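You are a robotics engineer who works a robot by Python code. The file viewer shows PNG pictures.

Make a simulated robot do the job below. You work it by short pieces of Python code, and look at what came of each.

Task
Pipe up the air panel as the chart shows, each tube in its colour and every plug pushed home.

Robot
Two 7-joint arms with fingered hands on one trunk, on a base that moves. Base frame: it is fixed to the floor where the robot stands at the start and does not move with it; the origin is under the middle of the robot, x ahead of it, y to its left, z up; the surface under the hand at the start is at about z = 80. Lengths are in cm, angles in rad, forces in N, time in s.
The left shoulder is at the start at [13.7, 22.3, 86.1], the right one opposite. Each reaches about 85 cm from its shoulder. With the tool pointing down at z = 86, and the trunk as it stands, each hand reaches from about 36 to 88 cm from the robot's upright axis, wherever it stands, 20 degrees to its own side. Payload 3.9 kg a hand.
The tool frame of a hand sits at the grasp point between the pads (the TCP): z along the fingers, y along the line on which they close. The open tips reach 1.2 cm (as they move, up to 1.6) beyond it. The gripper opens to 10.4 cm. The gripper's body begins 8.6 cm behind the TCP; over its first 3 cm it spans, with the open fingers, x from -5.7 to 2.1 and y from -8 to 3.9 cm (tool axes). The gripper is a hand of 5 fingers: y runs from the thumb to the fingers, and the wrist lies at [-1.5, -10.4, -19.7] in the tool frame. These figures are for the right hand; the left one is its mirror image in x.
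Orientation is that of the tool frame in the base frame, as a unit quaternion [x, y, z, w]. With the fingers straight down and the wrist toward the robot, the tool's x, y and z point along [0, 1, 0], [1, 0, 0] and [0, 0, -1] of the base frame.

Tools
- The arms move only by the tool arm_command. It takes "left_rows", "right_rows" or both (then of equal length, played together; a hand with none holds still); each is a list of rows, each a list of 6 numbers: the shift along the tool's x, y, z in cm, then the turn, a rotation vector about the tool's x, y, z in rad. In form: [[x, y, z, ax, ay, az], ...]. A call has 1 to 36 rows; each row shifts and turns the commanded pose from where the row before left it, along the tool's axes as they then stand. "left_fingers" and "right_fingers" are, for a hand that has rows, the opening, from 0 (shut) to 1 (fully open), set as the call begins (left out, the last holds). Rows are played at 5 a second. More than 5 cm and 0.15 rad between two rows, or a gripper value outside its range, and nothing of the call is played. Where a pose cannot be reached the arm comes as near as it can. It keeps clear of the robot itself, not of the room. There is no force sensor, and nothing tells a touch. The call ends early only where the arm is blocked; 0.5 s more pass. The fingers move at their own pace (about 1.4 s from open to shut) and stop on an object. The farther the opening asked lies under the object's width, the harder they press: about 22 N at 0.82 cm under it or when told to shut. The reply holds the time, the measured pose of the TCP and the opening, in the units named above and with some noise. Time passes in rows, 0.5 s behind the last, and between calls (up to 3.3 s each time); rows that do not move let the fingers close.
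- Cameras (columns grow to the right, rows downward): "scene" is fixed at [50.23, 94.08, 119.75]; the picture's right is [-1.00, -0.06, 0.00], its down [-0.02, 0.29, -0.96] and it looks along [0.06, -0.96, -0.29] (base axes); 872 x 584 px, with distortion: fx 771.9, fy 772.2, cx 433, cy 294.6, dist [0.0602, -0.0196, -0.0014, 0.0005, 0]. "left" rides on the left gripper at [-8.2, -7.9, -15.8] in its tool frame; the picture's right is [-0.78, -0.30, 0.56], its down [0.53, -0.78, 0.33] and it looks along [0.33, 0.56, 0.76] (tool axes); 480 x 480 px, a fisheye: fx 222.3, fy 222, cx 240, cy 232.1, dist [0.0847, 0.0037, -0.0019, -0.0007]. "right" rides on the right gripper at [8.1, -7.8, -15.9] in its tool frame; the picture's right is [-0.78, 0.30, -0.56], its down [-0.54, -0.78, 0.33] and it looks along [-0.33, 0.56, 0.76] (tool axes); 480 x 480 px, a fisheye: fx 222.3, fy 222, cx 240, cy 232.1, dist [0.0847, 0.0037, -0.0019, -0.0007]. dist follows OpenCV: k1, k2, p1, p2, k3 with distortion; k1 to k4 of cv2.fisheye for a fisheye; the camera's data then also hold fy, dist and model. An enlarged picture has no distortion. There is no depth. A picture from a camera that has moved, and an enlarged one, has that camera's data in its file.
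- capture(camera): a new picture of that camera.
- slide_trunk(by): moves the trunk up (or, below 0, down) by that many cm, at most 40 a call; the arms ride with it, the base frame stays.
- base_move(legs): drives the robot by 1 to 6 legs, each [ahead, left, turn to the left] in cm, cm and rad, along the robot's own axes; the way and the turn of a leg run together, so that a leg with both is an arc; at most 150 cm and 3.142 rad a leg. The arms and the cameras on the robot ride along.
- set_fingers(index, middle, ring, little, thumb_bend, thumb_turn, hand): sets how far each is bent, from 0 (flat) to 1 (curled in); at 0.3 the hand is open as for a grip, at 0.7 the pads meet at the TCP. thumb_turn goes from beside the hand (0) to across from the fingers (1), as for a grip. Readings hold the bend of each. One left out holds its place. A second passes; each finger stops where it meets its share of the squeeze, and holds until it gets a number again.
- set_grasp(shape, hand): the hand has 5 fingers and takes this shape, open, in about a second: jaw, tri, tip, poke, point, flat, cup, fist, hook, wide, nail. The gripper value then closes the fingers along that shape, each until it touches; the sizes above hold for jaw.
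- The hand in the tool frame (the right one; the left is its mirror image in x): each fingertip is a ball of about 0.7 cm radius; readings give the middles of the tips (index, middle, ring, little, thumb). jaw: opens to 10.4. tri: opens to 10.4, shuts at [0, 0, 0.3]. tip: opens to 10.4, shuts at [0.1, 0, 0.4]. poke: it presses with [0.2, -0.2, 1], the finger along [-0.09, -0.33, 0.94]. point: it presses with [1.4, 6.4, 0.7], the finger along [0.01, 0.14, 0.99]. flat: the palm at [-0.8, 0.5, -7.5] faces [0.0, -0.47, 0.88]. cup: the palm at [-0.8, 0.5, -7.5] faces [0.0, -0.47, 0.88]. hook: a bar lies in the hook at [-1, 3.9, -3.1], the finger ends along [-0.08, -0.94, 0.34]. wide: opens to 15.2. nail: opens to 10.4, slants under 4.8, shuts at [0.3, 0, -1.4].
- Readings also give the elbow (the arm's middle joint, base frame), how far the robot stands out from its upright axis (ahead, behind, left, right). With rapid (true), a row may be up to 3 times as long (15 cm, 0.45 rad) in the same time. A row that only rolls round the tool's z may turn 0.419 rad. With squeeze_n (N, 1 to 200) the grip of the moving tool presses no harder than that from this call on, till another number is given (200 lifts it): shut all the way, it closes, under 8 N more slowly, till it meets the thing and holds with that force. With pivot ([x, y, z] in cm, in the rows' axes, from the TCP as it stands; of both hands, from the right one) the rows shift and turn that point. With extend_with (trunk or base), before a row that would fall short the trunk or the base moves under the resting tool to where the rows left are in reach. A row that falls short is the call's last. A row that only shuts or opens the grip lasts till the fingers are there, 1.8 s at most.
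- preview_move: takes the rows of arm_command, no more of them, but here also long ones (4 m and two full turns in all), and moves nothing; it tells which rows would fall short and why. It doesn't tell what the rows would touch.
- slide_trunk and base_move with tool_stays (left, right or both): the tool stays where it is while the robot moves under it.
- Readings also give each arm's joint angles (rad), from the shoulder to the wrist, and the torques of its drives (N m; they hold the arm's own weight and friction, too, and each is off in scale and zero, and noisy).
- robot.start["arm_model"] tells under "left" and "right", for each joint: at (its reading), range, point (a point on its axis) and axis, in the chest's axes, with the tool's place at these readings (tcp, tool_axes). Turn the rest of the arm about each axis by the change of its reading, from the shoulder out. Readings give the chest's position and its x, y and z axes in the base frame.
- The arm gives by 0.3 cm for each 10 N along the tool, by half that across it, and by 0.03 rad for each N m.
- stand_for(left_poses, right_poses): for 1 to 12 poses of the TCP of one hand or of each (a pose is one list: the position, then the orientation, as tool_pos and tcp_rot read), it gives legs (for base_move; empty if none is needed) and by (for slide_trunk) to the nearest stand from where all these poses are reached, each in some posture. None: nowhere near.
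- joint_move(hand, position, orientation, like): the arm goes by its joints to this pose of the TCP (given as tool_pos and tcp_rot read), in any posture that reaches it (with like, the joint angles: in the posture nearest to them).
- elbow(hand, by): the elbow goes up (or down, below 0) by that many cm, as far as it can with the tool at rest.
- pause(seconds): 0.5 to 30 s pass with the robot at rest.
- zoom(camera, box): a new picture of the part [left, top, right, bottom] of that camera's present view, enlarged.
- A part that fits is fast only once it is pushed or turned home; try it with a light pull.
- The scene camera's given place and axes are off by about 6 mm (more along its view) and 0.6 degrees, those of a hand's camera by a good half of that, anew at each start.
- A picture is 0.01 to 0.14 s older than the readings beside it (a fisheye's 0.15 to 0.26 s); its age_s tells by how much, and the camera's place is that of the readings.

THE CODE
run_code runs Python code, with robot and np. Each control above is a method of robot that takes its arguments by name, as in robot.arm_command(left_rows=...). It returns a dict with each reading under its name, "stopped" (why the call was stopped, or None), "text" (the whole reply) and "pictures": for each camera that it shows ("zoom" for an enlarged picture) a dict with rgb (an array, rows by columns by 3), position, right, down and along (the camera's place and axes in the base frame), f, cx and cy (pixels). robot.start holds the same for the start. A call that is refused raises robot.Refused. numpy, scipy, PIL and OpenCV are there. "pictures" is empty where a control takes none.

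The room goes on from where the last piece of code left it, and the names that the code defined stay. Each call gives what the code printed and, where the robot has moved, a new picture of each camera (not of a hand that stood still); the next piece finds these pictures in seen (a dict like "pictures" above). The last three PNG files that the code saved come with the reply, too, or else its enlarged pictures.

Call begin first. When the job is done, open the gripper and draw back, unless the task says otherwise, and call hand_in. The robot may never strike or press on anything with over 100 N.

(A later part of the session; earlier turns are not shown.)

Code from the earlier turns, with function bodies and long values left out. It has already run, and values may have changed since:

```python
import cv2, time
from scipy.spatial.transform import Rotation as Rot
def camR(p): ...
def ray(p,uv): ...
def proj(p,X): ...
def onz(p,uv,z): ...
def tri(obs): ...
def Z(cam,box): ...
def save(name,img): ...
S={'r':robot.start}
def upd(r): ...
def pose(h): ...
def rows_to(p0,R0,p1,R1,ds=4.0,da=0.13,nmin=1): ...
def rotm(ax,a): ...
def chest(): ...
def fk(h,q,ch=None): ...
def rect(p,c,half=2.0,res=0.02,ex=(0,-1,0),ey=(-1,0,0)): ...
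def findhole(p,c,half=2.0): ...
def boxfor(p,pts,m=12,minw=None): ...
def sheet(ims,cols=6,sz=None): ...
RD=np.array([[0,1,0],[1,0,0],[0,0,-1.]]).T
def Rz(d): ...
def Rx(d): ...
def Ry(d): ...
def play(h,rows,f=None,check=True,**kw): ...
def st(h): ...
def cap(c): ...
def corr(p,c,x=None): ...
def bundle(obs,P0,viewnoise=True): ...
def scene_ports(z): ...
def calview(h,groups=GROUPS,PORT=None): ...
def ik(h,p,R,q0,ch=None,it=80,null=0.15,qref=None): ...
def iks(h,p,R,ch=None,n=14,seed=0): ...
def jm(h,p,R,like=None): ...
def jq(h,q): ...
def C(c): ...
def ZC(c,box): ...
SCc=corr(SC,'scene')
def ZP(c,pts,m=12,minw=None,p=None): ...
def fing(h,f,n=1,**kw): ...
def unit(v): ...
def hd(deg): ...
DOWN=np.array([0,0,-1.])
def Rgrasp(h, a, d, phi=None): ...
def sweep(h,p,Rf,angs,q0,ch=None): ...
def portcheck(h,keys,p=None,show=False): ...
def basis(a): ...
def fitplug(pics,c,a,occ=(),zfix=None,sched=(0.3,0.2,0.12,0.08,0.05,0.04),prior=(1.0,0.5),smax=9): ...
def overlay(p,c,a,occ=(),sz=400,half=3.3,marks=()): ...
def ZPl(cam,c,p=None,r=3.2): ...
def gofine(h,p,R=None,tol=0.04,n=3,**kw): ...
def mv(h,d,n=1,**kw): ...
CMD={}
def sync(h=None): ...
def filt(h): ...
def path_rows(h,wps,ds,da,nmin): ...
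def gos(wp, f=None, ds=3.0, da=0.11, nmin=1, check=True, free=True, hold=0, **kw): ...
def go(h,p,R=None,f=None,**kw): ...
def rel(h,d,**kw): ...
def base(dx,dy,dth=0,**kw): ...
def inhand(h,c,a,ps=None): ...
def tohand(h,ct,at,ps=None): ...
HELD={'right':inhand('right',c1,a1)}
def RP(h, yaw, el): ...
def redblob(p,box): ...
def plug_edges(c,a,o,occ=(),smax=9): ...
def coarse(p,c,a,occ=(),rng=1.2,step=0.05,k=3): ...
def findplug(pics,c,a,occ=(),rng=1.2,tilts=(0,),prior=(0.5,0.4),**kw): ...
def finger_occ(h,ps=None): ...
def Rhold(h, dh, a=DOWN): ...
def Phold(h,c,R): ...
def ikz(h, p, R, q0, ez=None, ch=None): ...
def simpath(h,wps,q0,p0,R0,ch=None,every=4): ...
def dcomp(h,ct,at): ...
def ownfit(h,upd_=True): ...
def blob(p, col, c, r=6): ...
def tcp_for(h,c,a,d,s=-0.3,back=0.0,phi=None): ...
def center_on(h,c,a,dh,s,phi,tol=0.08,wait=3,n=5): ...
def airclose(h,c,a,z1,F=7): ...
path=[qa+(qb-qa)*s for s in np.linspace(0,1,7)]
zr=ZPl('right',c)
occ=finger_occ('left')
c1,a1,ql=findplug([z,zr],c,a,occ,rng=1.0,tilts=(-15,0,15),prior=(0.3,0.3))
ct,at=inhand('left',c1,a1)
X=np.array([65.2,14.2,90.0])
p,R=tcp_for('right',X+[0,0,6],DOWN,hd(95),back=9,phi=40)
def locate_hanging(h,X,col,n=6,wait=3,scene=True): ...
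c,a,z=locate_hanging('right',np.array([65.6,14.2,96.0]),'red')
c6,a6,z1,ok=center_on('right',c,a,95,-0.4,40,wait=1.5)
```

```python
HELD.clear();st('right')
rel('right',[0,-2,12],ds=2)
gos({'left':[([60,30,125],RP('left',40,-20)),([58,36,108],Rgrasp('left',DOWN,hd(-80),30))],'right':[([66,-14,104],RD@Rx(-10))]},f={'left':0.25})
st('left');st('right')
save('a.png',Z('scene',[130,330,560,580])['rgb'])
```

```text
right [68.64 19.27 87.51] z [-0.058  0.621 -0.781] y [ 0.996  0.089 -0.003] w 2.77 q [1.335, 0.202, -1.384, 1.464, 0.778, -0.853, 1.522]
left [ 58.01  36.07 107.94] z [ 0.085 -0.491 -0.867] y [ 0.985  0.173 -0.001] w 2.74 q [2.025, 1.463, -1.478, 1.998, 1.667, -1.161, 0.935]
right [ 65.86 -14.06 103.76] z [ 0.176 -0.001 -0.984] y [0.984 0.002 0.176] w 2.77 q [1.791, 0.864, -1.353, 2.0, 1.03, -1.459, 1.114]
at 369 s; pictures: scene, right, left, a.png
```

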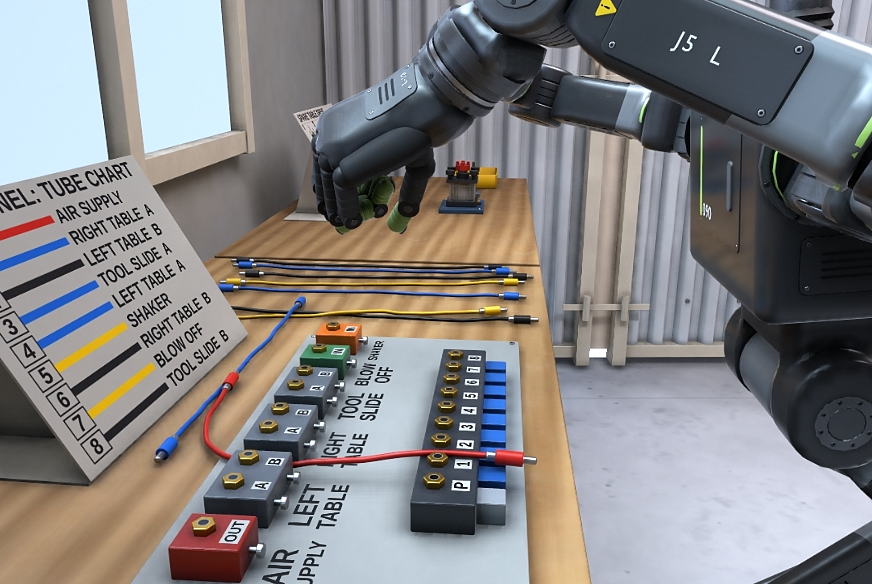

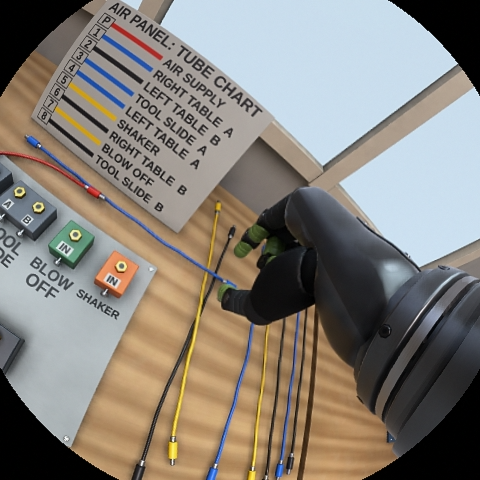

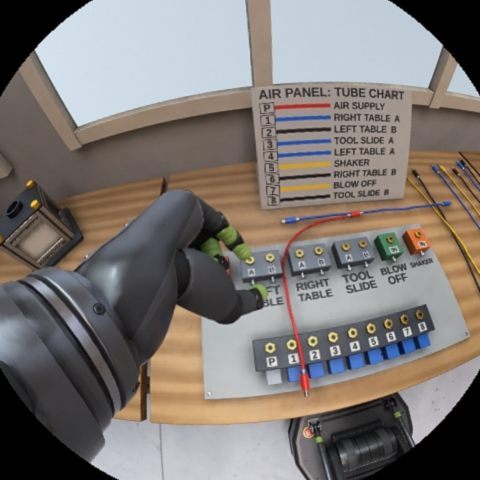

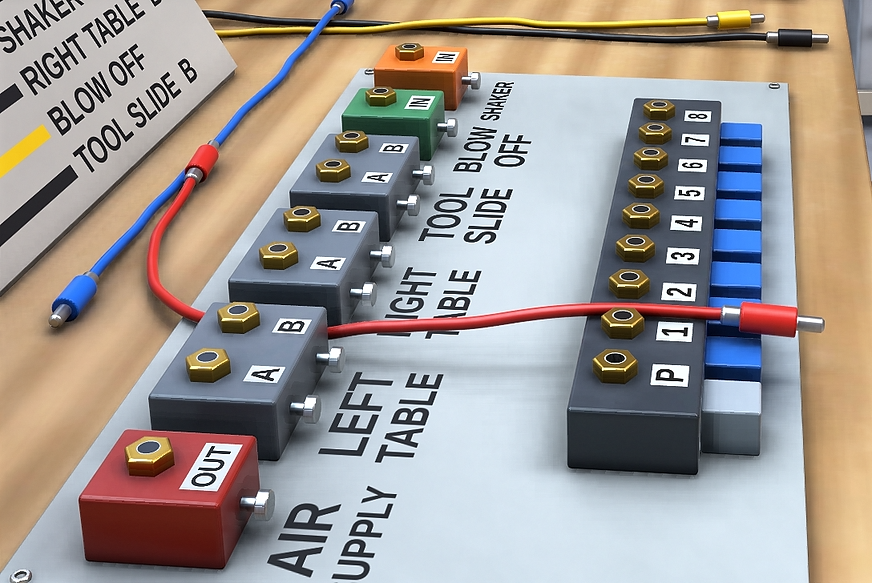

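```python
go('left',[50,36,112],Rgrasp('left',DOWN,hd(-80),30))
go('right',[68,-22,100],RP('right',-5,0))
base(8.5,-12)
def table_fit(h,c,a,z0=80.6,rng=1.2,**kw):
    z=ZPl(h,c,r=4);occ=finger_occ(h);c1,a1,ql=findplug([z],c,a,occ,rng=rng,tilts=(-12,0,12),zfix=z0,**kw);return c1,unit([a1[0],a1[1],0]),ql,z
c=np.array([93.84,-33.87,80.6]);a=hd(-3)
p,R=tcp_for('right',c,a,DOWN,back=6,phi=45);gos({'right':[(p+[-3,0,3],R),(p,R)]},f={'right':0.21},hold=1)
c,a,ql,z=table_fit('right',c,a);print(c,a,ql)
p,R=tcp_for('right',c,a,DOWN,back=2.0,phi=45);go('right',p,R,ds=1.5,hold=2)
c,a,ql,z=table_fit('right',c,a,rng=0.5);print(c,a,ql,fitplug([z],c,a,finger_occ('right')))
save('a.png',overlay(z,c,a)['rgb'])
```

```text
base [21.16, -7.68, -0.003]
[ 94.23  -33.846  80.6  ] [0.999 0.032 0.   ] [(131, 0.92)]
[ 93.525 -34.091  80.6  ] [0.999 0.039 0.   ] [(125, 0.92)] (array([ 93.648, -34.012,  80.517]), array([1.   , 0.022, 0.011]), [(125, 0.91)])
at 380 s; pictures: scene, right, left, a.png
```

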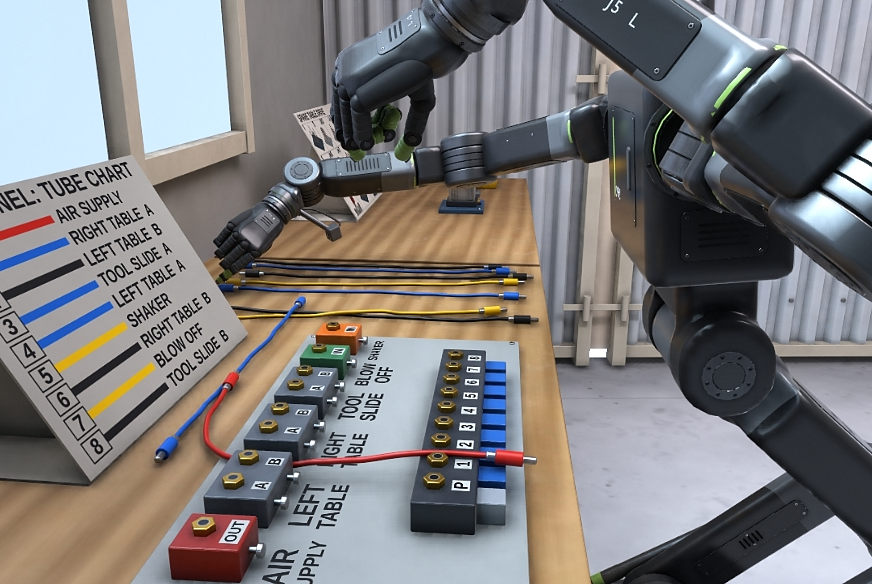

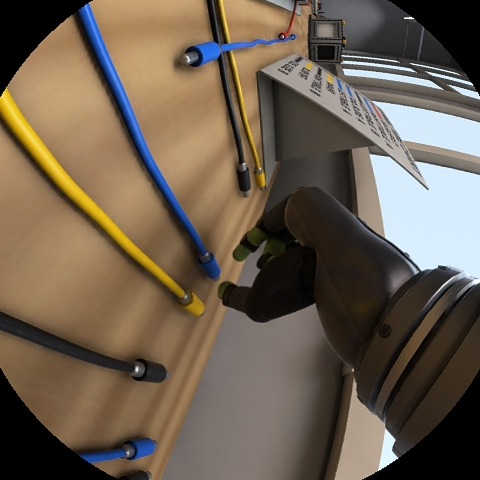

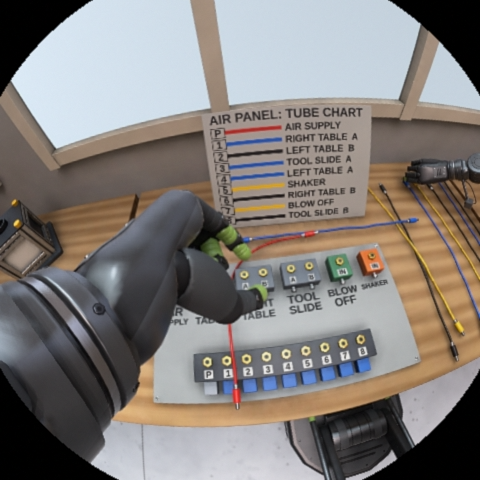

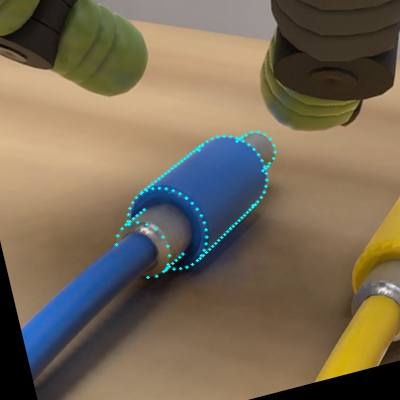

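```python
def heldfit(h,extra=(),show=True,rng=0.6,tilts=(0,)):
    # own camera; depth fixed by the plug lying midway between the fingertips
    ct,at=HELD[h];c,a=tohand(h,ct,at);z=ZPl(h,c);occ=finger_occ(h)
    c1,a1,ql=findplug([z],c,a,occ,rng=rng,tilts=tilts,prior=(0.1,0.3))
    ft=np.array(S['r'][h+'_fingertips']);p,R=pose(h)
    ct,at=inhand(h,c1,a1);HELD[h]=(ct,at)
    print(h,S['r']['t'],ct.round(2),at.round(2),ql,dcomp(h,ct,at),ft[0],ft[4])
    return overlay(z,c1,a1,occ,sz=220)['rgb'],z
c=np.array([93.62,-34.03,80.55]);a=unit([1,0.03,0])
p,R=tcp_for('right',c,a,DOWN,s=-0.4,back=0.9,phi=45);go('right',p,R,ds=0.7,hold=1)
p,R=tcp_for('right',c,a,DOWN,s=-0.4,back=0.0,phi=45);go('right',p,R,ds=0.3,hold=2,free=False);print(pose('right')[0]-p)
r=fing('right',0,2,squeeze_n=6);print(pose('right')[0]-p)
HELD['right']=inhand('right',c,a);ims=[heldfit('right')[0]]
r=fing('right',0,2,squeeze_n=200);ims.append(heldfit('right')[0])
rel('right',[0,0,3],ds=0.8,hold=2);ims.append(heldfit('right')[0])
for i in range(4):
    upd(robot.pause(seconds=10));ims.append(heldfit('right')[0])
save('a.png',sheet(ims,4))
```

```text
[-0.036 -0.     0.208]
[-0.026  0.15   0.088]
right 383.5 [-0.38 -0.16  0.48] [-0.7   0.02  0.71] [(81, 0.98)] {'off': -0.27, 's': -0.3, 'phi': 44.7, 'sep': 2.54} [0.04 1.22 0.53] [ 0.02 -1.32  0.39]
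right 384.4 [-0.21 -0.09  0.43] [-0.71 -0.04  0.7 ] [(66, 0.98)] {'off': -0.08, 's': -0.29, 'phi': 45.5, 'sep': 2.2} [0.1  1.2  0.45] [ 0.01 -1.    0.12]
right 385.9 [-0.06 -0.21  0.64] [-0.72 -0.    0.7 ] [(83, 0.99)] {'off': 0.02, 's': -0.25, 'phi': 45.9, 'sep': 2.31} [0.23 1.07 0.54] [-0.01 -1.24  0.36]
right 396.0 [-0.01 -0.25  0.61] [-0.72 -0.02  0.7 ] [(73, 0.97)] {'off': 0.05, 's': -0.35, 'phi': 46.0, 'sep': 2.19} [0.3  1.1  0.36] [ 0.12 -1.09  0.3 ]
right 406.0 [-0.04 -0.28  0.58] [-0.72 -0.01  0.69] [(69, 0.97)] {'off': 0.01, 's': -0.35, 'phi': 46.4, 'sep': 2.19} [0.3  1.1  0.36] [ 0.12 -1.09  0.3 ]
right 416.0 [-0.04 -0.22  0.58] [-0.72 -0.07  0.69] [(75, 0.96)] {'off': 0.04, 's': -0.26, 'phi': 46.4, 'sep': 2.22} [0.11 1.13 0.47] [ 0.12 -1.09  0.3 ]
right 426.0 [-0.09 -0.15  0.64] [-0.73  0.01  0.68] [(81, 0.96)] {'off': 0.12, 's': -0.3, 'phi': 46.8, 'sep': 2.38} [0.13 1.21 0.53] [-0.04 -1.17  0.16]
at 426 s; pictures: scene, right, a.png
```

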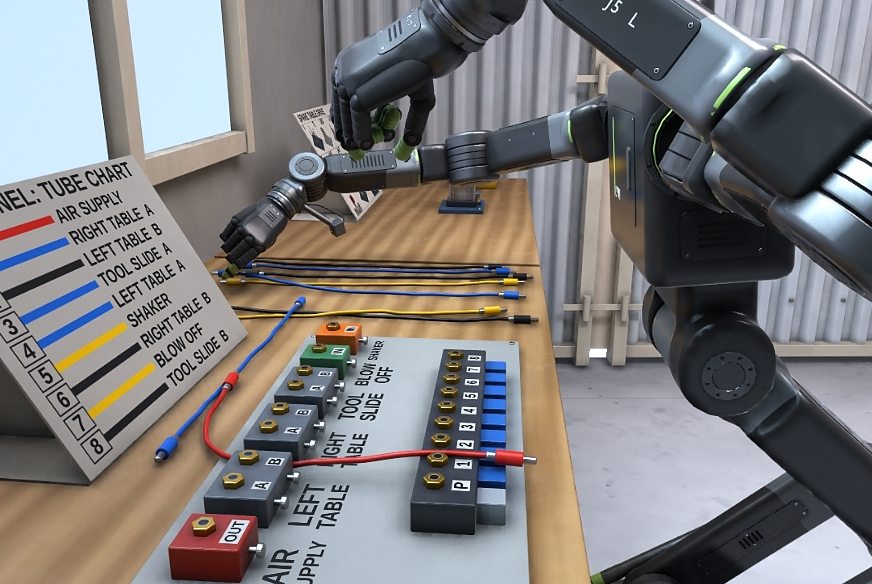

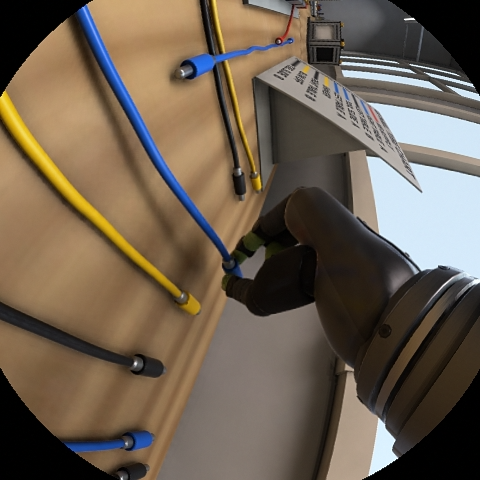

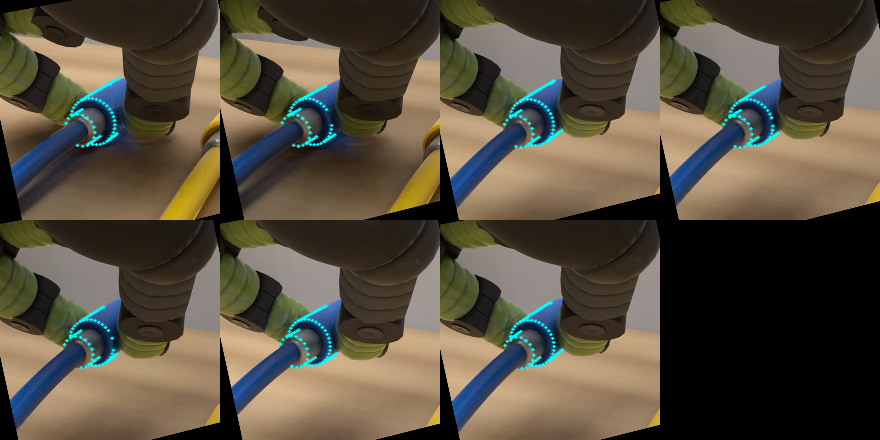

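```python
ims=[]
gos({'right':[([88,-34,88],RP('right',-20,-20))]},ds=1.5,da=0.07,hold=3);ims.append(heldfit('right')[0])
gos({'right':[([82,-33,89],RP('right',-55,-55))]},ds=1.5,da=0.07,hold=3);ims.append(heldfit('right',tilts=(-10,0,10))[0])
gos({'right':[([77,-32,88],RP('right',-85,-90))]},ds=1.5,da=0.07,hold=3);ims.append(heldfit('right',tilts=(-10,0,10))[0]);st('right')
upd(robot.pause(seconds=10));ims.append(heldfit('right')[0])
save('a.png',sheet(ims,4))
```

```text
right 428.4 [-0.08 -0.13  0.53] [-0.75 -0.05  0.66] [(75, 0.93)] {'off': -0.05, 's': -0.26, 'phi': 49.0, 'sep': 2.27} [0.13 1.21 0.53] [ 0.16 -1.06  0.27]
right 431.7 [-0.01 -0.16  0.57] [-0.81 -0.09  0.57] [(82, 0.95)] {'off': 0.15, 's': -0.24, 'phi': 54.9, 'sep': 2.37} [0.11 1.16 0.38] [ 0.06 -1.21  0.26]
right 436.4 [0.02 0.09 0.72] [-0.84 -0.02  0.54] [(85, 0.95)] {'off': 0.33, 's': -0.22, 'phi': 57.1, 'sep': 2.37} [0.11 1.16 0.38] [-0.05 -1.21  0.26]
right [ 76.96 -32.03  87.98] z [-0.064  0.703 -0.708] y [0.996 0.091 0.001] w 0.76 q [1.422, 1.129, -1.548, 1.562, 2.138, -0.541, 0.195]
right 446.4 [0.02 0.09 0.73] [-0.85 -0.    0.53] [(85, 0.96)] {'off': 0.34, 's': -0.23, 'phi': 57.8, 'sep': 2.37} [0.11 1.16 0.38] [-0.05 -1.21  0.26]
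at 446 s; pictures: scene, right, a.png
```

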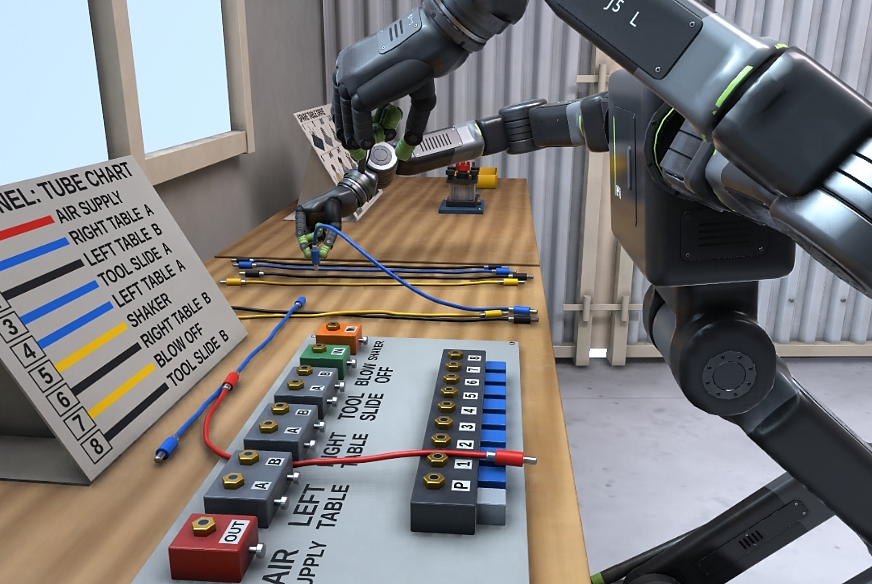

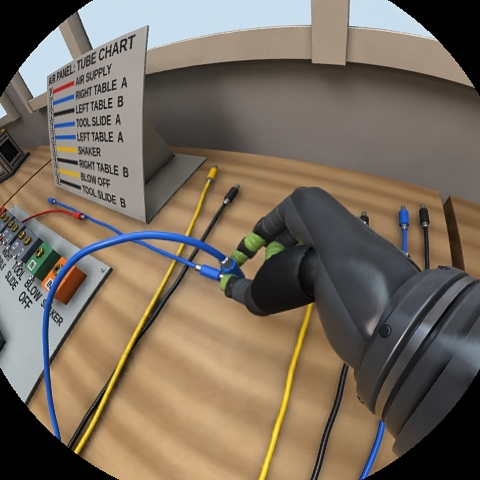

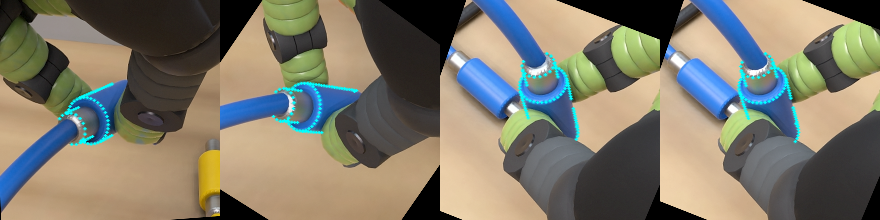

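```python
def heldfit2(h,cams=('scene',),rng=0.6,tilts=(-6,0,6),sz=300):
    ct,at=HELD[h];c,a=tohand(h,ct,at);z=ZPl(h,c);occ=finger_occ(h);pics=[ZPl(k,c) for k in cams]
    c1,a1,ql=findplug([z]+pics,c,a,occ,rng=rng,tilts=tilts,prior=(0.2,0.3))
    ct,at=inhand(h,c1,a1);HELD[h]=(ct,at)
    print(h,S['r']['t'],ct.round(2),at.round(3),ql,dcomp(h,ct,at))
    return np.hstack([overlay(q,c1,a1,occ,sz=sz)['rgb'] for q in[z]+pics])
save('a.png',heldfit2('right',sz=420))
c,a=tohand('right',*HELD['right'])
save('b.png',ZP('scene',[c,c+[-36,8,-8],c+[3,0,10]],5)['rgb'])
```

```text
right 446.4 [-0.08  0.12  0.84] [-0.85   0.     0.527] [(81, 0.89), (137, 0.93)] {'off': 0.39, 's': -0.37, 'phi': 58.2, 'sep': 2.37}
at 446 s; pictures: a.png, b.png
```

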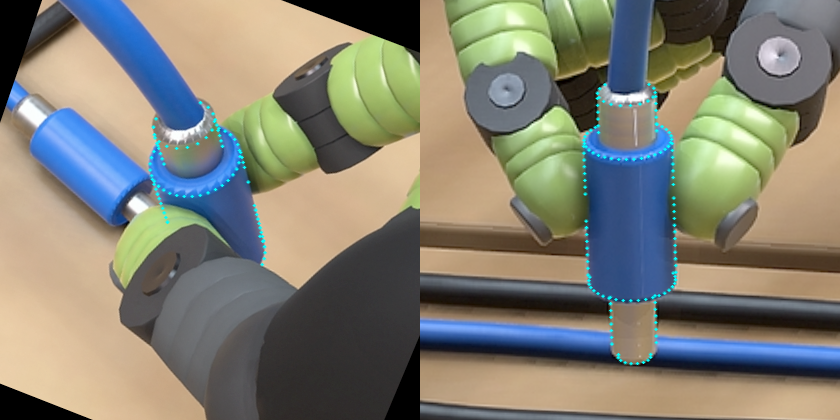

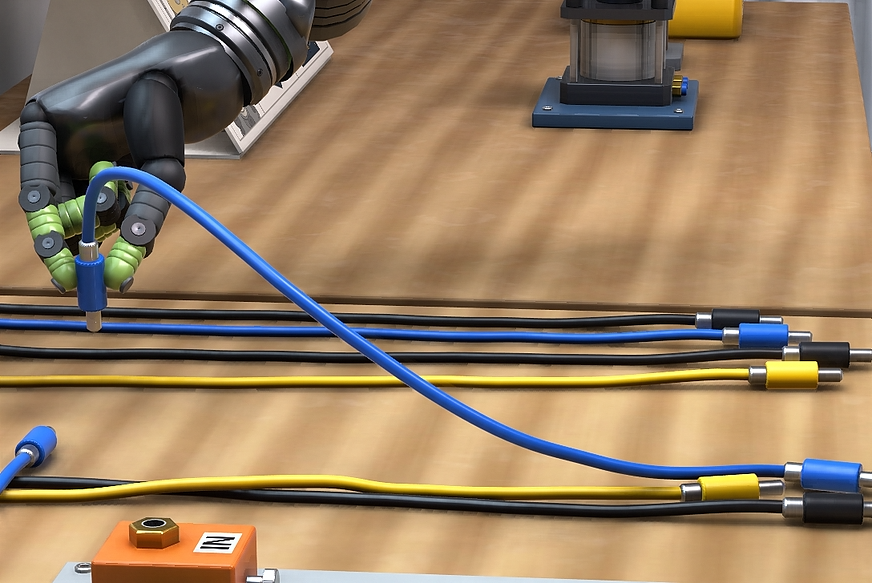

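```python
from scipy.optimize import minimize
NR=20;LT=45.8;ELL=9.3;GJ=0.75
def _exp(th):
    n=np.linalg.norm(th,axis=1)+1e-12;k=th/n[:,None];K=np.zeros((len(th),3,3))
    K[:,0,1]=-k[:,2];K[:,0,2]=k[:,1];K[:,1,0]=k[:,2];K[:,1,2]=-k[:,0];K[:,2,0]=-k[:,1];K[:,2,1]=k[:,0]
    K2=K@K;I=np.eye(3);s=np.sin(n)[:,None,None];c=np.cos(n)[:,None,None];nn=n[:,None,None]
    return I+s*K+(1-c)*K2, I-(1-c)/nn*K+(nn-s)/nn*K2
def rod_eval(x,p0,F0,end,ell=ELL,floor=80.2,wplug=18):
    th=x.reshape(-1,3);l=LT/NR;E,Jr=_exp(th);F=[];R=F0
    for i in range(NR+1): R=R@E[i];F.append(R)
    F=np.array(F);P=np.vstack([p0,p0+np.cumsum(F[:NR,:,2]*l,0),[0,0,0]]);P[-1]=P[-2]+F[NR][:,2]*2.2
    kk=np.ones((NR+1,1))*np.array([1,1,GJ])/l;kk[0]*=2;kk[-1]*=2
    U=0.5*(kk*th**2).sum();w=np.full(NR+2,l/ell**3);w[0]*=.5;w[-2]*=.5;w[-1]=wplug/ell**3
    U+=(w*(P[:,2]-80)).sum();f=np.zeros_like(P);f[:,2]=w;M=np.zeros(3)
    pen=np.minimum(P[:,2]-floor,0);U+=0.5*0.05*(pen**2).sum();f[:,2]+=0.05*pen
    if end is not None:
        e=P[-2]-end[0];U+=0.5*end[2]*e@e;f[-2]+=end[2]*e
        if end[1] is not None:
            rv=Rot.from_matrix(F[NR]@end[1].T).as_rotvec();U+=0.5*10*rv@rv;M=10*rv
    cf=np.cumsum(f[::-1],0)[::-1];cm=np.cumsum(np.cross(P,f)[::-1],0)[::-1]
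    T=cm[1:]-np.cross(P[:-1],cf[1:])+M
    g=kk*th+np.einsum('nji,nj->ni',Jr,np.einsum('nji,nj->ni',F,T))
    return U,g.ravel(),P,T
def rod(x,p0,F0,end,**kw):
    x=x+np.random.RandomState(1).randn(len(x))*0.003
    s=minimize(lambda x:rod_eval(x,p0,F0,end,**kw)[:2],x,jac=True,method='BFGS',options=dict(maxiter=400,gtol=2e-4));U,g,P,T=rod_eval(s.x,p0,F0,end,**kw)
    return s.x,P,T
def frameA(a,y):
    a=unit(a);y=unit(y-a*(a@y));return np.array([np.cross(y,-a),y,-a]).T
# check against the present state: A in the hand, B on the bench
c,a=tohand('right',*HELD['right']);y=pose('right')[1][:,1]
t0=time.time();x=np.zeros(3*NR+3);F0=frameA(a,y);x.reshape(-1,3)[:8]=F0.T@np.array([-0.1,-0.25,0])
x,P,T=rod(x,c-2.2*a,F0,(np.array([45.5,-23.5,80.6]),None,0.05));print(time.time()-t0,'moment (d,y,twist)',F0.T@T[0])
p=seen['scene'];im=p['rgb'].copy()
for u in proj(corr(p,'scene'),P): cv2.circle(im,(int(u[0]),int(u[1])),2,(255,255,0),-1)
im2=seen['right']['rgb'].copy()
for u in proj(corr(seen['right'],'right'),P): cv2.circle(im2,(int(u[0]),int(u[1])),2,(255,255,0),-1)
save('a.png',np.hstack([cv2.resize(im[180:360,280:560],(560,360)),im2[120:480,0:300]]))
```

```text
0.2316598892211914 moment (d,y,twist) [-0.057  0.273 -0.   ]
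at 446 s; pictures: a.png
```

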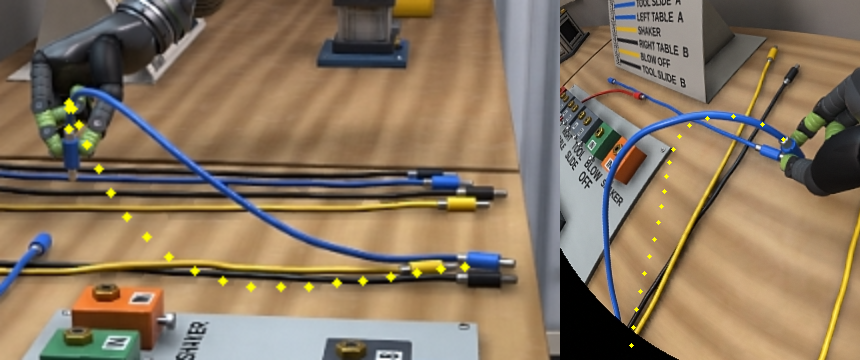

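```python
im=seen['scene']['rgb'].copy();im2=seen['right']['rgb'].copy()
for ell,col in((11,(255,255,0)),(13,(255,0,255)),(16,(0,255,0))):
    x=np.zeros(3*NR+3);x.reshape(-1,3)[:8]=F0.T@np.array([-0.1,-0.25,0])
    x,P,T=rod(x,c-2.2*a,F0,(np.array([45.5,-23.5,80.6]),None,0.05),ell=ell);print(ell,F0.T@T[0])
    for u in proj(corr(seen['scene'],'scene'),P): cv2.circle(im,(int(u[0]),int(u[1])),1,col,-1)
    for u in proj(corr(seen['right'],'right'),P): cv2.circle(im2,(int(u[0]),int(u[1])),2,col,-1)
save('a.png',np.hstack([cv2.resize(im[180:360,280:560],(560,360)),im2[120:480,0:300]]))
```

```text
11 [-0.067  0.215  0.   ]
13 [-0.066  0.159 -0.   ]
16 [-0.066  0.103 -0.   ]
at 446 s; pictures: a.png
```

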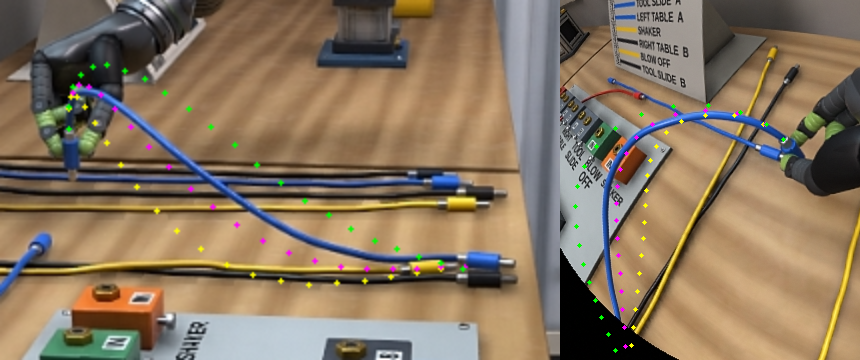

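```python
ELL=14
def plugof(h,p,R,phi):
    a=R@np.array([np.sin(np.radians(phi))*(-1 if h=='right' else 1),0,np.cos(np.radians(phi))]);return p+R@[0,0,0.42]+0.4*a,a
def simboth(A0,B0head,steps,ch,qR,qL,phiL=40,verbose=True):
    pA,RA=A0;pA=np.array(pA,float);c,a=plugof('right',pA,RA,45);F0=frameA(a,RA[:,1])
    x,P,T=rod(np.zeros(3*NR+3),c-2.2*a,F0,None,ell=ELL);E,_=_exp(x.reshape(-1,3));Fe=F0.copy()
    for e in E:Fe=Fe@e
    pB,RB=tcp_for('left',P[-1],Fe[:,2],hd(B0head),s=-0.4,phi=phiL);rel_=RB.T@Fe;print('B hangs at',P[-1].round(1),Fe[:,2].round(2),'MA',(F0.T@T[0]).round(3))
    for (pA1,RA1),(pB1,RB1) in steps:
        pA1=np.array(pA1,float);pB1=pB if pB1 is None else np.array(pB1,float);RB1=RB if RB1 is None else RB1
        rvA=Rot.from_matrix(RA.T@RA1).as_rotvec();rvB=Rot.from_matrix(RB.T@RB1).as_rotvec();n=6
        for i in range(1,n+1):
            s=i/n;pa=pA+(pA1-pA)*s;Ra=RA@Rot.from_rotvec(rvA*s).as_matrix();pb=pB+(pB1-pB)*s;Rb=RB@Rot.from_rotvec(rvB*s).as_matrix()
            c,a=plugof('right',pa,Ra,45);F0=frameA(a,Ra[:,1]);cb,ab=plugof('left',pb,Rb,phiL)
            x,P,T=rod(x,c-2.2*a,F0,(cb-2.2*ab,Rb@rel_,0.5),ell=ELL)
            qR,eR,mR,_=ik('right',pa,Ra,qR,ch,it=20,null=0.05);qL,eL,mL,_=ik('left',pb,Rb,qL,ch,it=20,null=0.05)
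            if i%2==0 and verbose: print(pa.round(0),pb.round(0),'weakA %.2f weakB %.2f tw %.2f'%(T[0]@Ra[:,1],T[-1]@Rb[:,1],T[0]@a),'top',P[NR//2].round(0),'qR',qR.round(1),round(eR,1),'L',round(mL,2),round(eL,1))
        pA,RA,pB,RB=pA1,RA1,pB1,RB1
    return P
ch=(np.array([20.3,-8,111.3]),chest()[1])
print('lift');q=simpath('right',[([88,-32,98],RP('right',-5,15)),([76,-30,118],RP('right',-20,50)),([68,-24,141],RP('right',-45,70))],[1.299,0.585,-1.232,0.892,1.936,-0.688,-1.888],np.array([94,-30.5,81]),RP('right',0,0),ch,every=5)
RL=lambda dh,el=-90:Rgrasp('left',hd(dh+180)*np.cos(np.radians(el))+np.array([0,0,np.sin(np.radians(el))]),hd(dh+180)*np.sin(np.radians(el))-np.array([0,0,np.cos(np.radians(el))]),40)
P=simboth(([68,-24,141],RP('right',-45,70)),-80,[(([70,-32,132],RP('right',-55,20)),([64,-14,97],RL(-80))),(([72,-30,119],RP('right',-65,-35)),([63,-8,103],RL(-80))),(([72,-22,108],RP('right',-85,-90)),([62,-2,108],RL(-80))),(([76,-6,108],RP('right',-85,-90)),([58,-6,108],RL(-80)))],ch,q,[1.8,0.7,-1.6,1.9,1.2,-0.8,1.5])
```

```text
lift
[ 90. -32.  93.] [ 1.36  0.85 -1.25  1.38  1.68 -0.54 -1.54] err 0.0 mg 1.13 elb [ 46. -54. 105.]
[ 88. -32.  98.] [ 1.41  0.94 -1.26  1.54  1.53 -0.52 -1.36] err 0.0 mg 0.98 elb [ 44. -56. 106.]
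--
[ 83. -31. 106.] [ 1.42  1.06 -1.2   1.89  0.87 -0.53 -0.76] err 0.0 mg 0.63 elb [ 41. -58. 107.]
[ 76. -30. 118.] [ 1.39  1.08 -0.99  2.25  0.31 -0.88 -0.44] err 0.0 mg 0.26 elb [ 41. -58. 107.]
--
[ 72. -27. 131.] [ 1.73  0.77 -1.01  2.25  0.28 -1.44 -0.59] err 0.0 mg 0.26 elb [ 48. -52. 114.]
[ 68. -24. 141.] [ 2.01  0.55 -1.07  2.09  0.21 -1.68 -0.73] err 0.0 mg 0.33 elb [ 51. -46. 122.]
--
B hangs at [ 66.1 -22.1  91.7] [-0.  0. -1.] MA [-0.     0.051 -0.   ]
[ 69. -27. 138.] [ 65. -19.  94.] weakA -0.02 weakB -0.05 tw -0.00 top [ 61. -17. 117.] qR [ 2.   0.5 -1.   2.   0.4 -1.8 -0.6] 0.0 L 0.46 0.0
[ 69. -29. 135.] [ 65. -17.  95.] weakA -0.02 weakB -0.06 tw -0.00 top [ 59. -15. 119.] qR [ 2.   0.5 -1.   1.9  0.6 -1.9 -0.5] 0.0 L 0.38 0.0
[ 70. -32. 132.] [ 64. -14.  97.] weakA -0.01 weakB -0.06 tw -0.01 top [ 59. -14. 120.] qR [ 2.1  0.6 -1.   1.8  0.8 -2.  -0.3] 0.0 L 0.3 0.0
[ 71. -31. 128.] [ 64. -12.  99.] weakA -0.02 weakB -0.08 tw -0.01 top [ 60. -11. 122.] qR [ 2.1  0.6 -1.   1.7  1.  -1.9 -0. ] 0.0 L 0.26 0.0
[ 71. -31. 123.] [ 63. -10. 101.] weakA -0.02 weakB -0.08 tw -0.01 top [ 61. -10. 124.] qR [ 2.   0.7 -1.1  1.7  1.2 -1.8  0.2] 0.0 L 0.23 0.0
[ 72. -30. 119.] [ 63.  -8. 103.] weakA -0.02 weakB -0.07 tw -0.01 top [ 63. -10. 126.] qR [ 2.   0.8 -1.1  1.6  1.4 -1.7  0.3] 0.0 L 0.2 0.0
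[ 72. -27. 115.] [ 63.  -6. 105.] weakA -0.01 weakB -0.06 tw -0.00 top [ 65. -10. 127.] qR [ 1.9  0.8 -1.1  1.7  1.5 -1.5  0.6] 0.0 L 0.18 0.0
[ 72. -25. 112.] [ 62.  -4. 106.] weakA -0.01 weakB -0.04 tw -0.00 top [ 66. -10. 127.] qR [ 1.7  0.9 -1.   1.8  1.6 -1.3  0.8] 0.0 L 0.17 0.0
[ 72. -22. 108.] [ 62.  -2. 108.] weakA 0.00 weakB 0.00 tw 0.00 top [ 67. -12. 127.] qR [ 1.5  1.  -1.   1.9  1.6 -1.   1. ] 0.0 L 0.16 0.0
[ 73. -17. 108.] [ 61.  -3. 108.] weakA -0.02 weakB -0.02 tw 0.01 top [ 67. -10. 128.] qR [ 1.5  0.9 -1.1  1.8  1.5 -1.   1.1] 0.0 L 0.13 0.0
[ 75. -11. 108.] [ 59.  -5. 108.] weakA -0.03 weakB -0.03 tw 0.02 top [ 67.  -8. 128.] qR [ 1.6  0.7 -1.1  1.8  1.4 -1.   1.3] 0.0 L 0.1 0.0
[ 76.  -6. 108.] [ 58.  -6. 108.] weakA -0.03 weakB -0.03 tw 0.04 top [ 67.  -6. 128.] qR [ 1.6  0.6 -1.1  1.7  1.3 -1.   1.3] 0.0 L 0.08 0.0
at 446 s; pictures: none, as the robot has not moved
```

```python
def Rhold2(h,a,d):
    at=HELD[h][1];dt=unit(np.cross([0,1,0],at)*(1 if h=='right' else -1));a=unit(a);d=unit(d-a*(a@d))
    return np.array([a,d,np.cross(a,d)]).T@np.array([at,dt,np.cross(at,dt)])
d=ray(SCc,(333,255));print('camera box bottom',SCc['position']+d*(-38-SCc['position'][1])/d[1])
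gos({'right':[([82,-33,89],RP('right',-55,-55)),([88,-34,88],RP('right',-20,-20)),([93,-33,85],RP('right',0,0))]},ds=1.5,da=0.07,hold=3)
save('a.png',heldfit('right',tilts=(-10,0,10))[0])
R=Rhold2('right',hd(0),DOWN);go('right',Phold('right',[94,-32.5,81.0],R),R,ds=0.8,hold=1)
fing('right',0.21,2);del HELD['right']
rel('right',[-2,0,8],ds=1.5);go('right',[72,-20,100],RP('right',-20,0));st('right')
```

```text
camera box bottom [ 75.271 -38.     85.902]
right 454.2 [-0.37 -0.05  0.53] [-0.84  0.    0.55] [(85, 0.92)] {'off': -0.05, 's': -0.45, 'phi': 56.7, 'sep': 2.37} [0.11 1.16 0.38] [-0.05 -1.21  0.26]
right [ 71.91 -19.99 100.07] z [ 0.665 -0.241 -0.707] y [0.341 0.94  0.001] w 2.33 q [1.766, 0.894, -1.531, 2.211, 0.885, -1.035, 0.035]
at 461 s; pictures: scene, right, a.png
```

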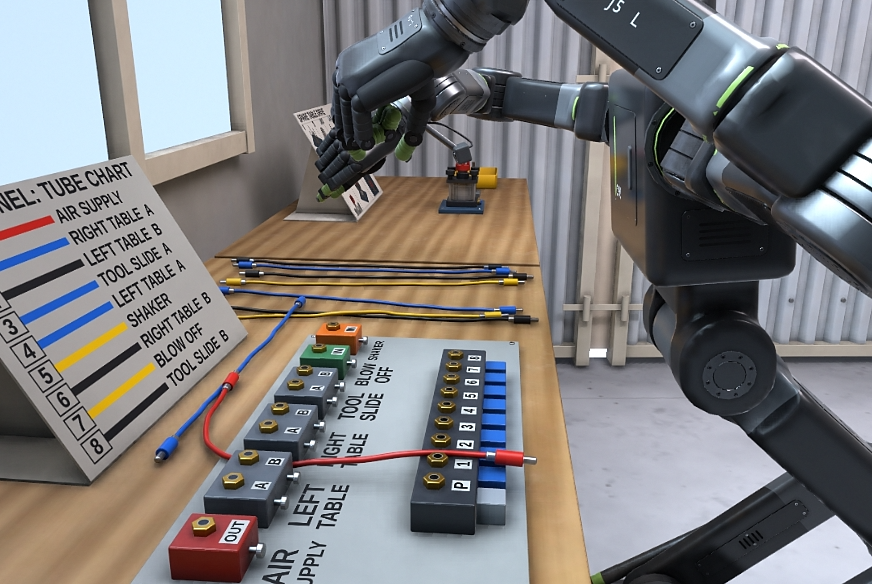

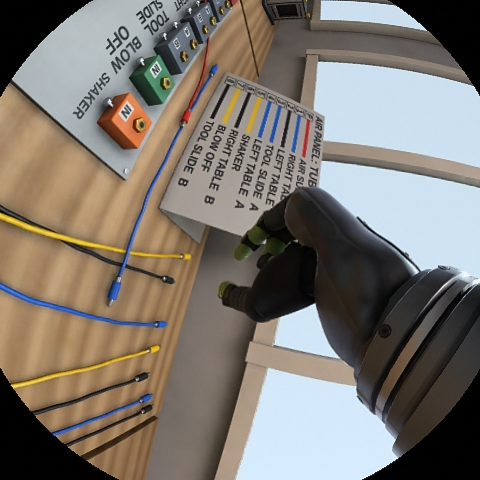

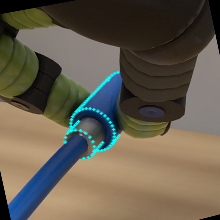

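```python
pr=C('right');X,e=tri([(SCc,(230,381)),(pr,(186,117))]);print(X,e)
zs=ZPl('scene',X);zr=ZPl('right',X,pr)
c,a,ql=findplug([zs,zr],X,hd(-90),tilts=(-10,0,10));print(c,a,ql)
save('a.png',np.hstack([overlay(z,c,a)['rgb'] for z in(zs,zr)]))
def chest_at(x,y,th=0):
    cp,cR=chest();bx,by,bt=S['r']['robot x, y, heading'];Rr=Rz(np.degrees(th-bt))
    return (np.array([x,y,0])+Rr@(cp-np.array([bx,by,0])),Rr@cR)
p,R=tcp_for('right',c,a,DOWN,s=-0.4,phi=48)
for b in[(21,-8,0),(21,5,0),(21,15,0),(21,25,0),(18,20,0),(20,25,-0.3),(18,35,-0.3)]:
    q,err,mg,P=ik('right',p,R,[1.6,0.3,-1.3,1.5,0.6,-1.6,1.0],chest_at(*b));print(b,q.round(2),round(err,2),round(mg,2),P[3].round(0))
```

```text
[80.313  6.605 80.638] [0.124, 0.124]
[80.32   6.664 80.538] [-0.033 -0.998  0.049] [(88, 0.61), (134, 0.87)]
(21, -8, 0) [ 1.34 -0.4  -1.52  0.38  0.31 -1.72  0.83] 27.32 0.0 [ 52. -15. 102.]
(21, 5, 0) [ 1.34 -0.36 -1.53  0.62  0.32 -1.66  0.8 ] 0.0 0.04 [ 53.  -4. 101.]
(21, 15, 0) [ 1.42  0.01 -1.69  1.11  0.51 -1.73  0.93] 0.0 0.28 [ 56.  -5. 103.]
(21, 25, 0) [ 1.42  0.3  -1.68  1.37  0.47 -1.7   0.91] 0.0 0.31 [ 55.  -5. 103.]
(18, 20, 0) [ 1.39  0.11 -1.6   1.09  0.41 -1.65  0.82] 0.0 0.36 [ 53.  -4. 102.]
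(20, 25, -0.3) [ 1.32 -0.16 -1.5   0.91  0.25 -1.5   0.63] 0.0 0.24 [ 48.   1. 100.]
(18, 35, -0.3) [ 1.32  0.02 -1.44  0.93  0.24 -1.36  0.54] 0.0 0.42 [ 45.   5. 100.]
at 461 s; pictures: a.png
```

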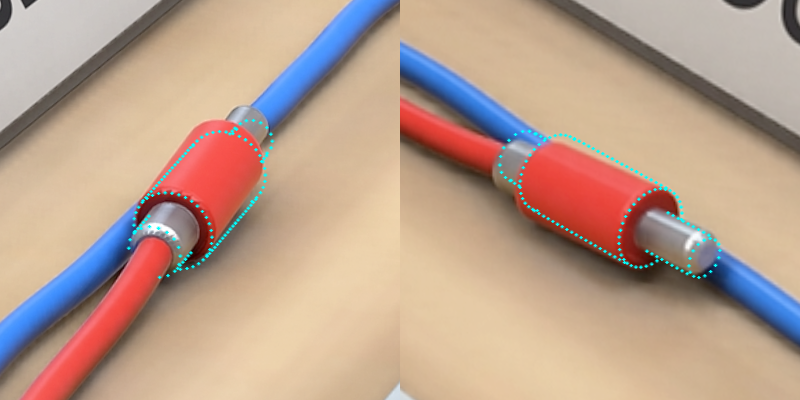

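```python
go('right',[66,-24,102],RP('right',-70,-5))
base(-1.5,29)
st('left');st('right')
a=unit([a[0],a[1],0]);c=np.array([80.3,6.66,80.55])
p,R=tcp_for('right',c,a,DOWN,s=-0.2,back=4,phi=48);gos({'right':[(p+[-4,0,10],R),(p,R)]},ds=2,hold=3);st('right')
c,a,ql,z=table_fit('right',c,a,z0=80.55,rng=0.8);print(c,a,ql)
save('a.png',overlay(z,c,a,half=4.5)['rgb'])
```

```text
base [19.74, 20.52, -0.004]
left [ 57.21  52.81 111.97] z [ 0.086 -0.496 -0.864] y [ 0.985  0.172 -0.001] w 2.74 q [2.105, 1.606, -1.323, 2.155, 1.792, -1.347, 0.986]
right [ 64.51   4.49 101.96] z [ 0.224 -0.604 -0.765] y [0.939 0.345 0.003] w 2.33 q [1.951, 0.614, -1.593, 2.243, 0.97, -1.866, 0.904]
right [80.46  7.24 84.93] z [-0.023 -0.669 -0.743] y [ 0.999 -0.034 -0.001] w 2.33 q [1.672, 0.182, -1.906, 1.316, 0.785, -1.614, 1.03]
[80.406  6.748 80.55 ] [-0.01 -1.    0.  ] [(107, 0.73)]
at 471 s; pictures: scene, right, left, a.png
```

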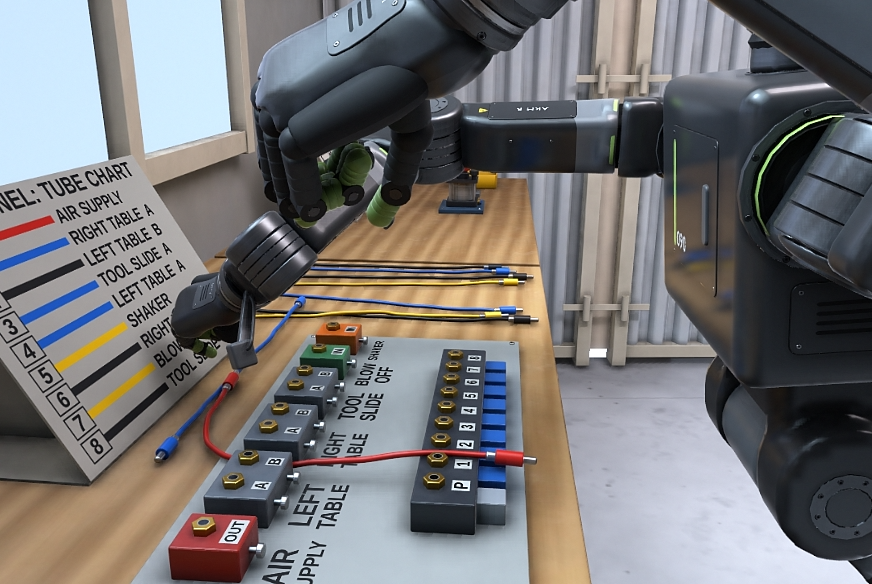

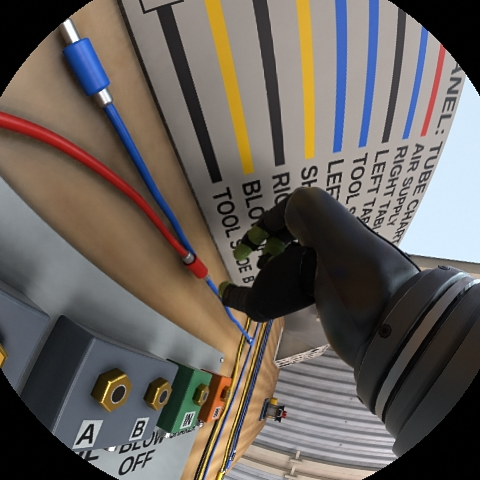

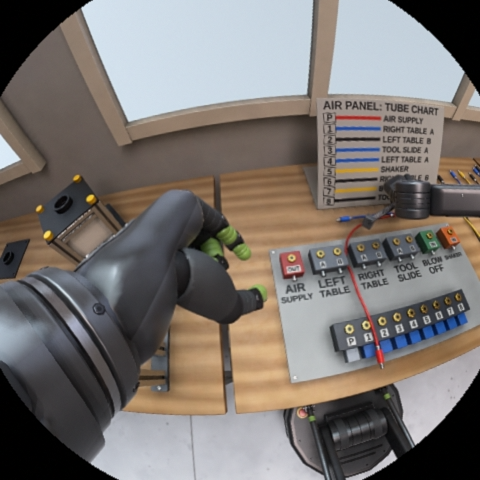

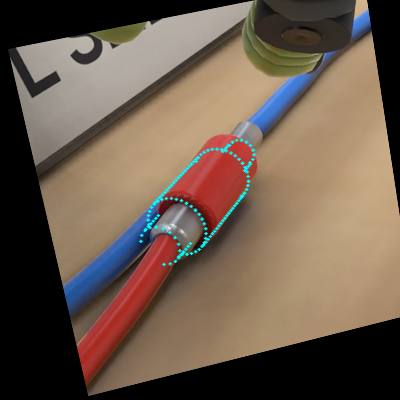

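```python
c1,a1,ql=findplug([z],c+[0,-0.2,0.15],a,finger_occ('right'),tilts=(-8,0,8),prior=(0.5,0.3));print(c1,a1,ql)
p,R=tcp_for('right',[80.35,6.5,80.55],a,DOWN,s=0.0,back=0.8,phi=48);go('right',p,R,ds=1.0,hold=1)
go('right',p+[-1,0,-0.2],ds=0.4,free=False);go('right',p+[-2.9,0,-0.35],ds=0.4,hold=1,free=False)
go('right',p+[-2.2,0,0],ds=0.4,free=False);go('right',p+[-2.2,0,2],ds=1,hold=3)
c,a,ql,z=table_fit('right',np.array([78.3,6.6,80.55]),hd(-98),z0=80.55,rng=1.2);print(c,a,ql,fitplug([z],c,a,finger_occ('right')))
save('a.png',overlay(z,c,a,half=4.5)['rgb'])
```

```text
[80.169  6.779 80.914] [ 0.005 -0.997  0.08 ] [(129, 0.96)]
[78.821  6.846 80.55 ] [-0.069 -0.998  0.   ] [(105, 0.79)] (array([78.608,  7.263, 80.813]), array([-0.054, -0.999,  0.001]), [(108, 0.88)])
at 477 s; pictures: scene, right, a.png
```

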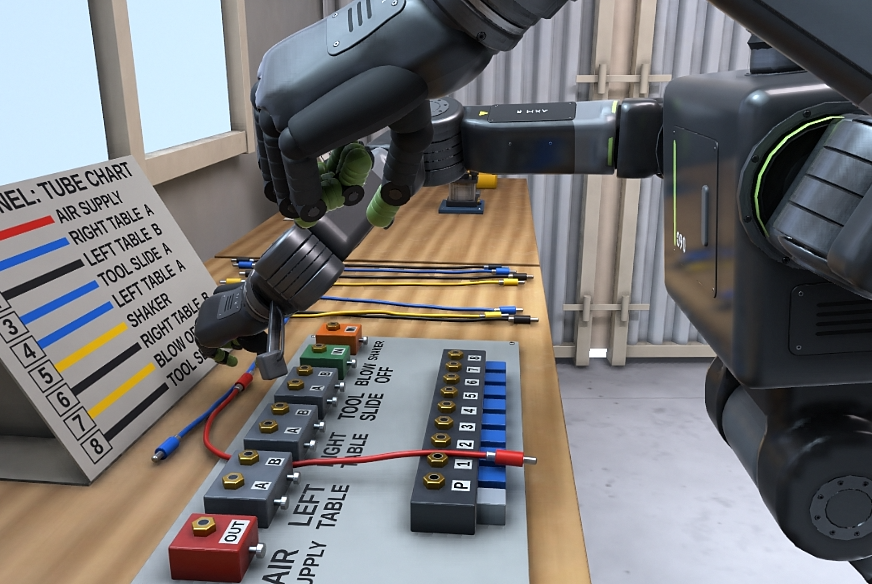

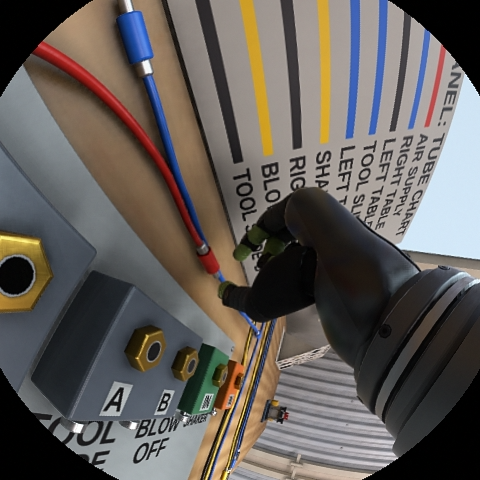

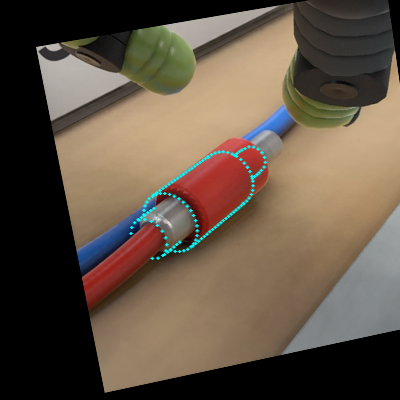

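```python
occ=finger_occ('right');c1,a1,ql=findplug([z],c+[0,-0.2,0.2],unit(a+[0,0,0.07]),occ,tilts=(-8,0,8),prior=(0.5,0.3));print(c1,a1,ql)
zs=ZPl('scene',c1);print(findplug([z,zs],c1,a1,occ));ims=[overlay(z,c1,a1,sz=220)['rgb'],overlay(zs,c1,a1,sz=220)['rgb']]
p,R=tcp_for('right',c1,a1,DOWN,s=-0.4,back=1.0,phi=45);go('right',p,R,ds=0.7,hold=1)
p,R=tcp_for('right',c1,a1,DOWN,s=-0.4,back=-0.05,phi=45);go('right',p,R,ds=0.3,hold=3,free=False);print(pose('right')[0]-p)
z=ZPl('right',c1);c2,a2,ql=findplug([z],c1,a1,finger_occ('right'),rng=0.6,prior=(0.1,0.2));print(c2,a2,ql,dcomp('right',*inhand('right',c2,a2)));ims.append(overlay(z,c2,a2,sz=220)['rgb'])
save('a.png',np.hstack(ims))
```

```text
[78.506  6.813 80.892] [-0.119 -0.991  0.067] [(132, 0.97)]
(array([78.635,  6.694, 80.717]), array([-0.123, -0.99 ,  0.072]), [(115, 0.63), (129, 0.95)])
[ 0.003 -0.232 -0.099]
[78.489  6.786 80.911] [-0.127 -0.989  0.078] [(103, 0.94)] {'off': -0.09, 's': -0.22, 'phi': 45.7, 'sep': 3.64}
at 479 s; pictures: scene, right, a.png
```

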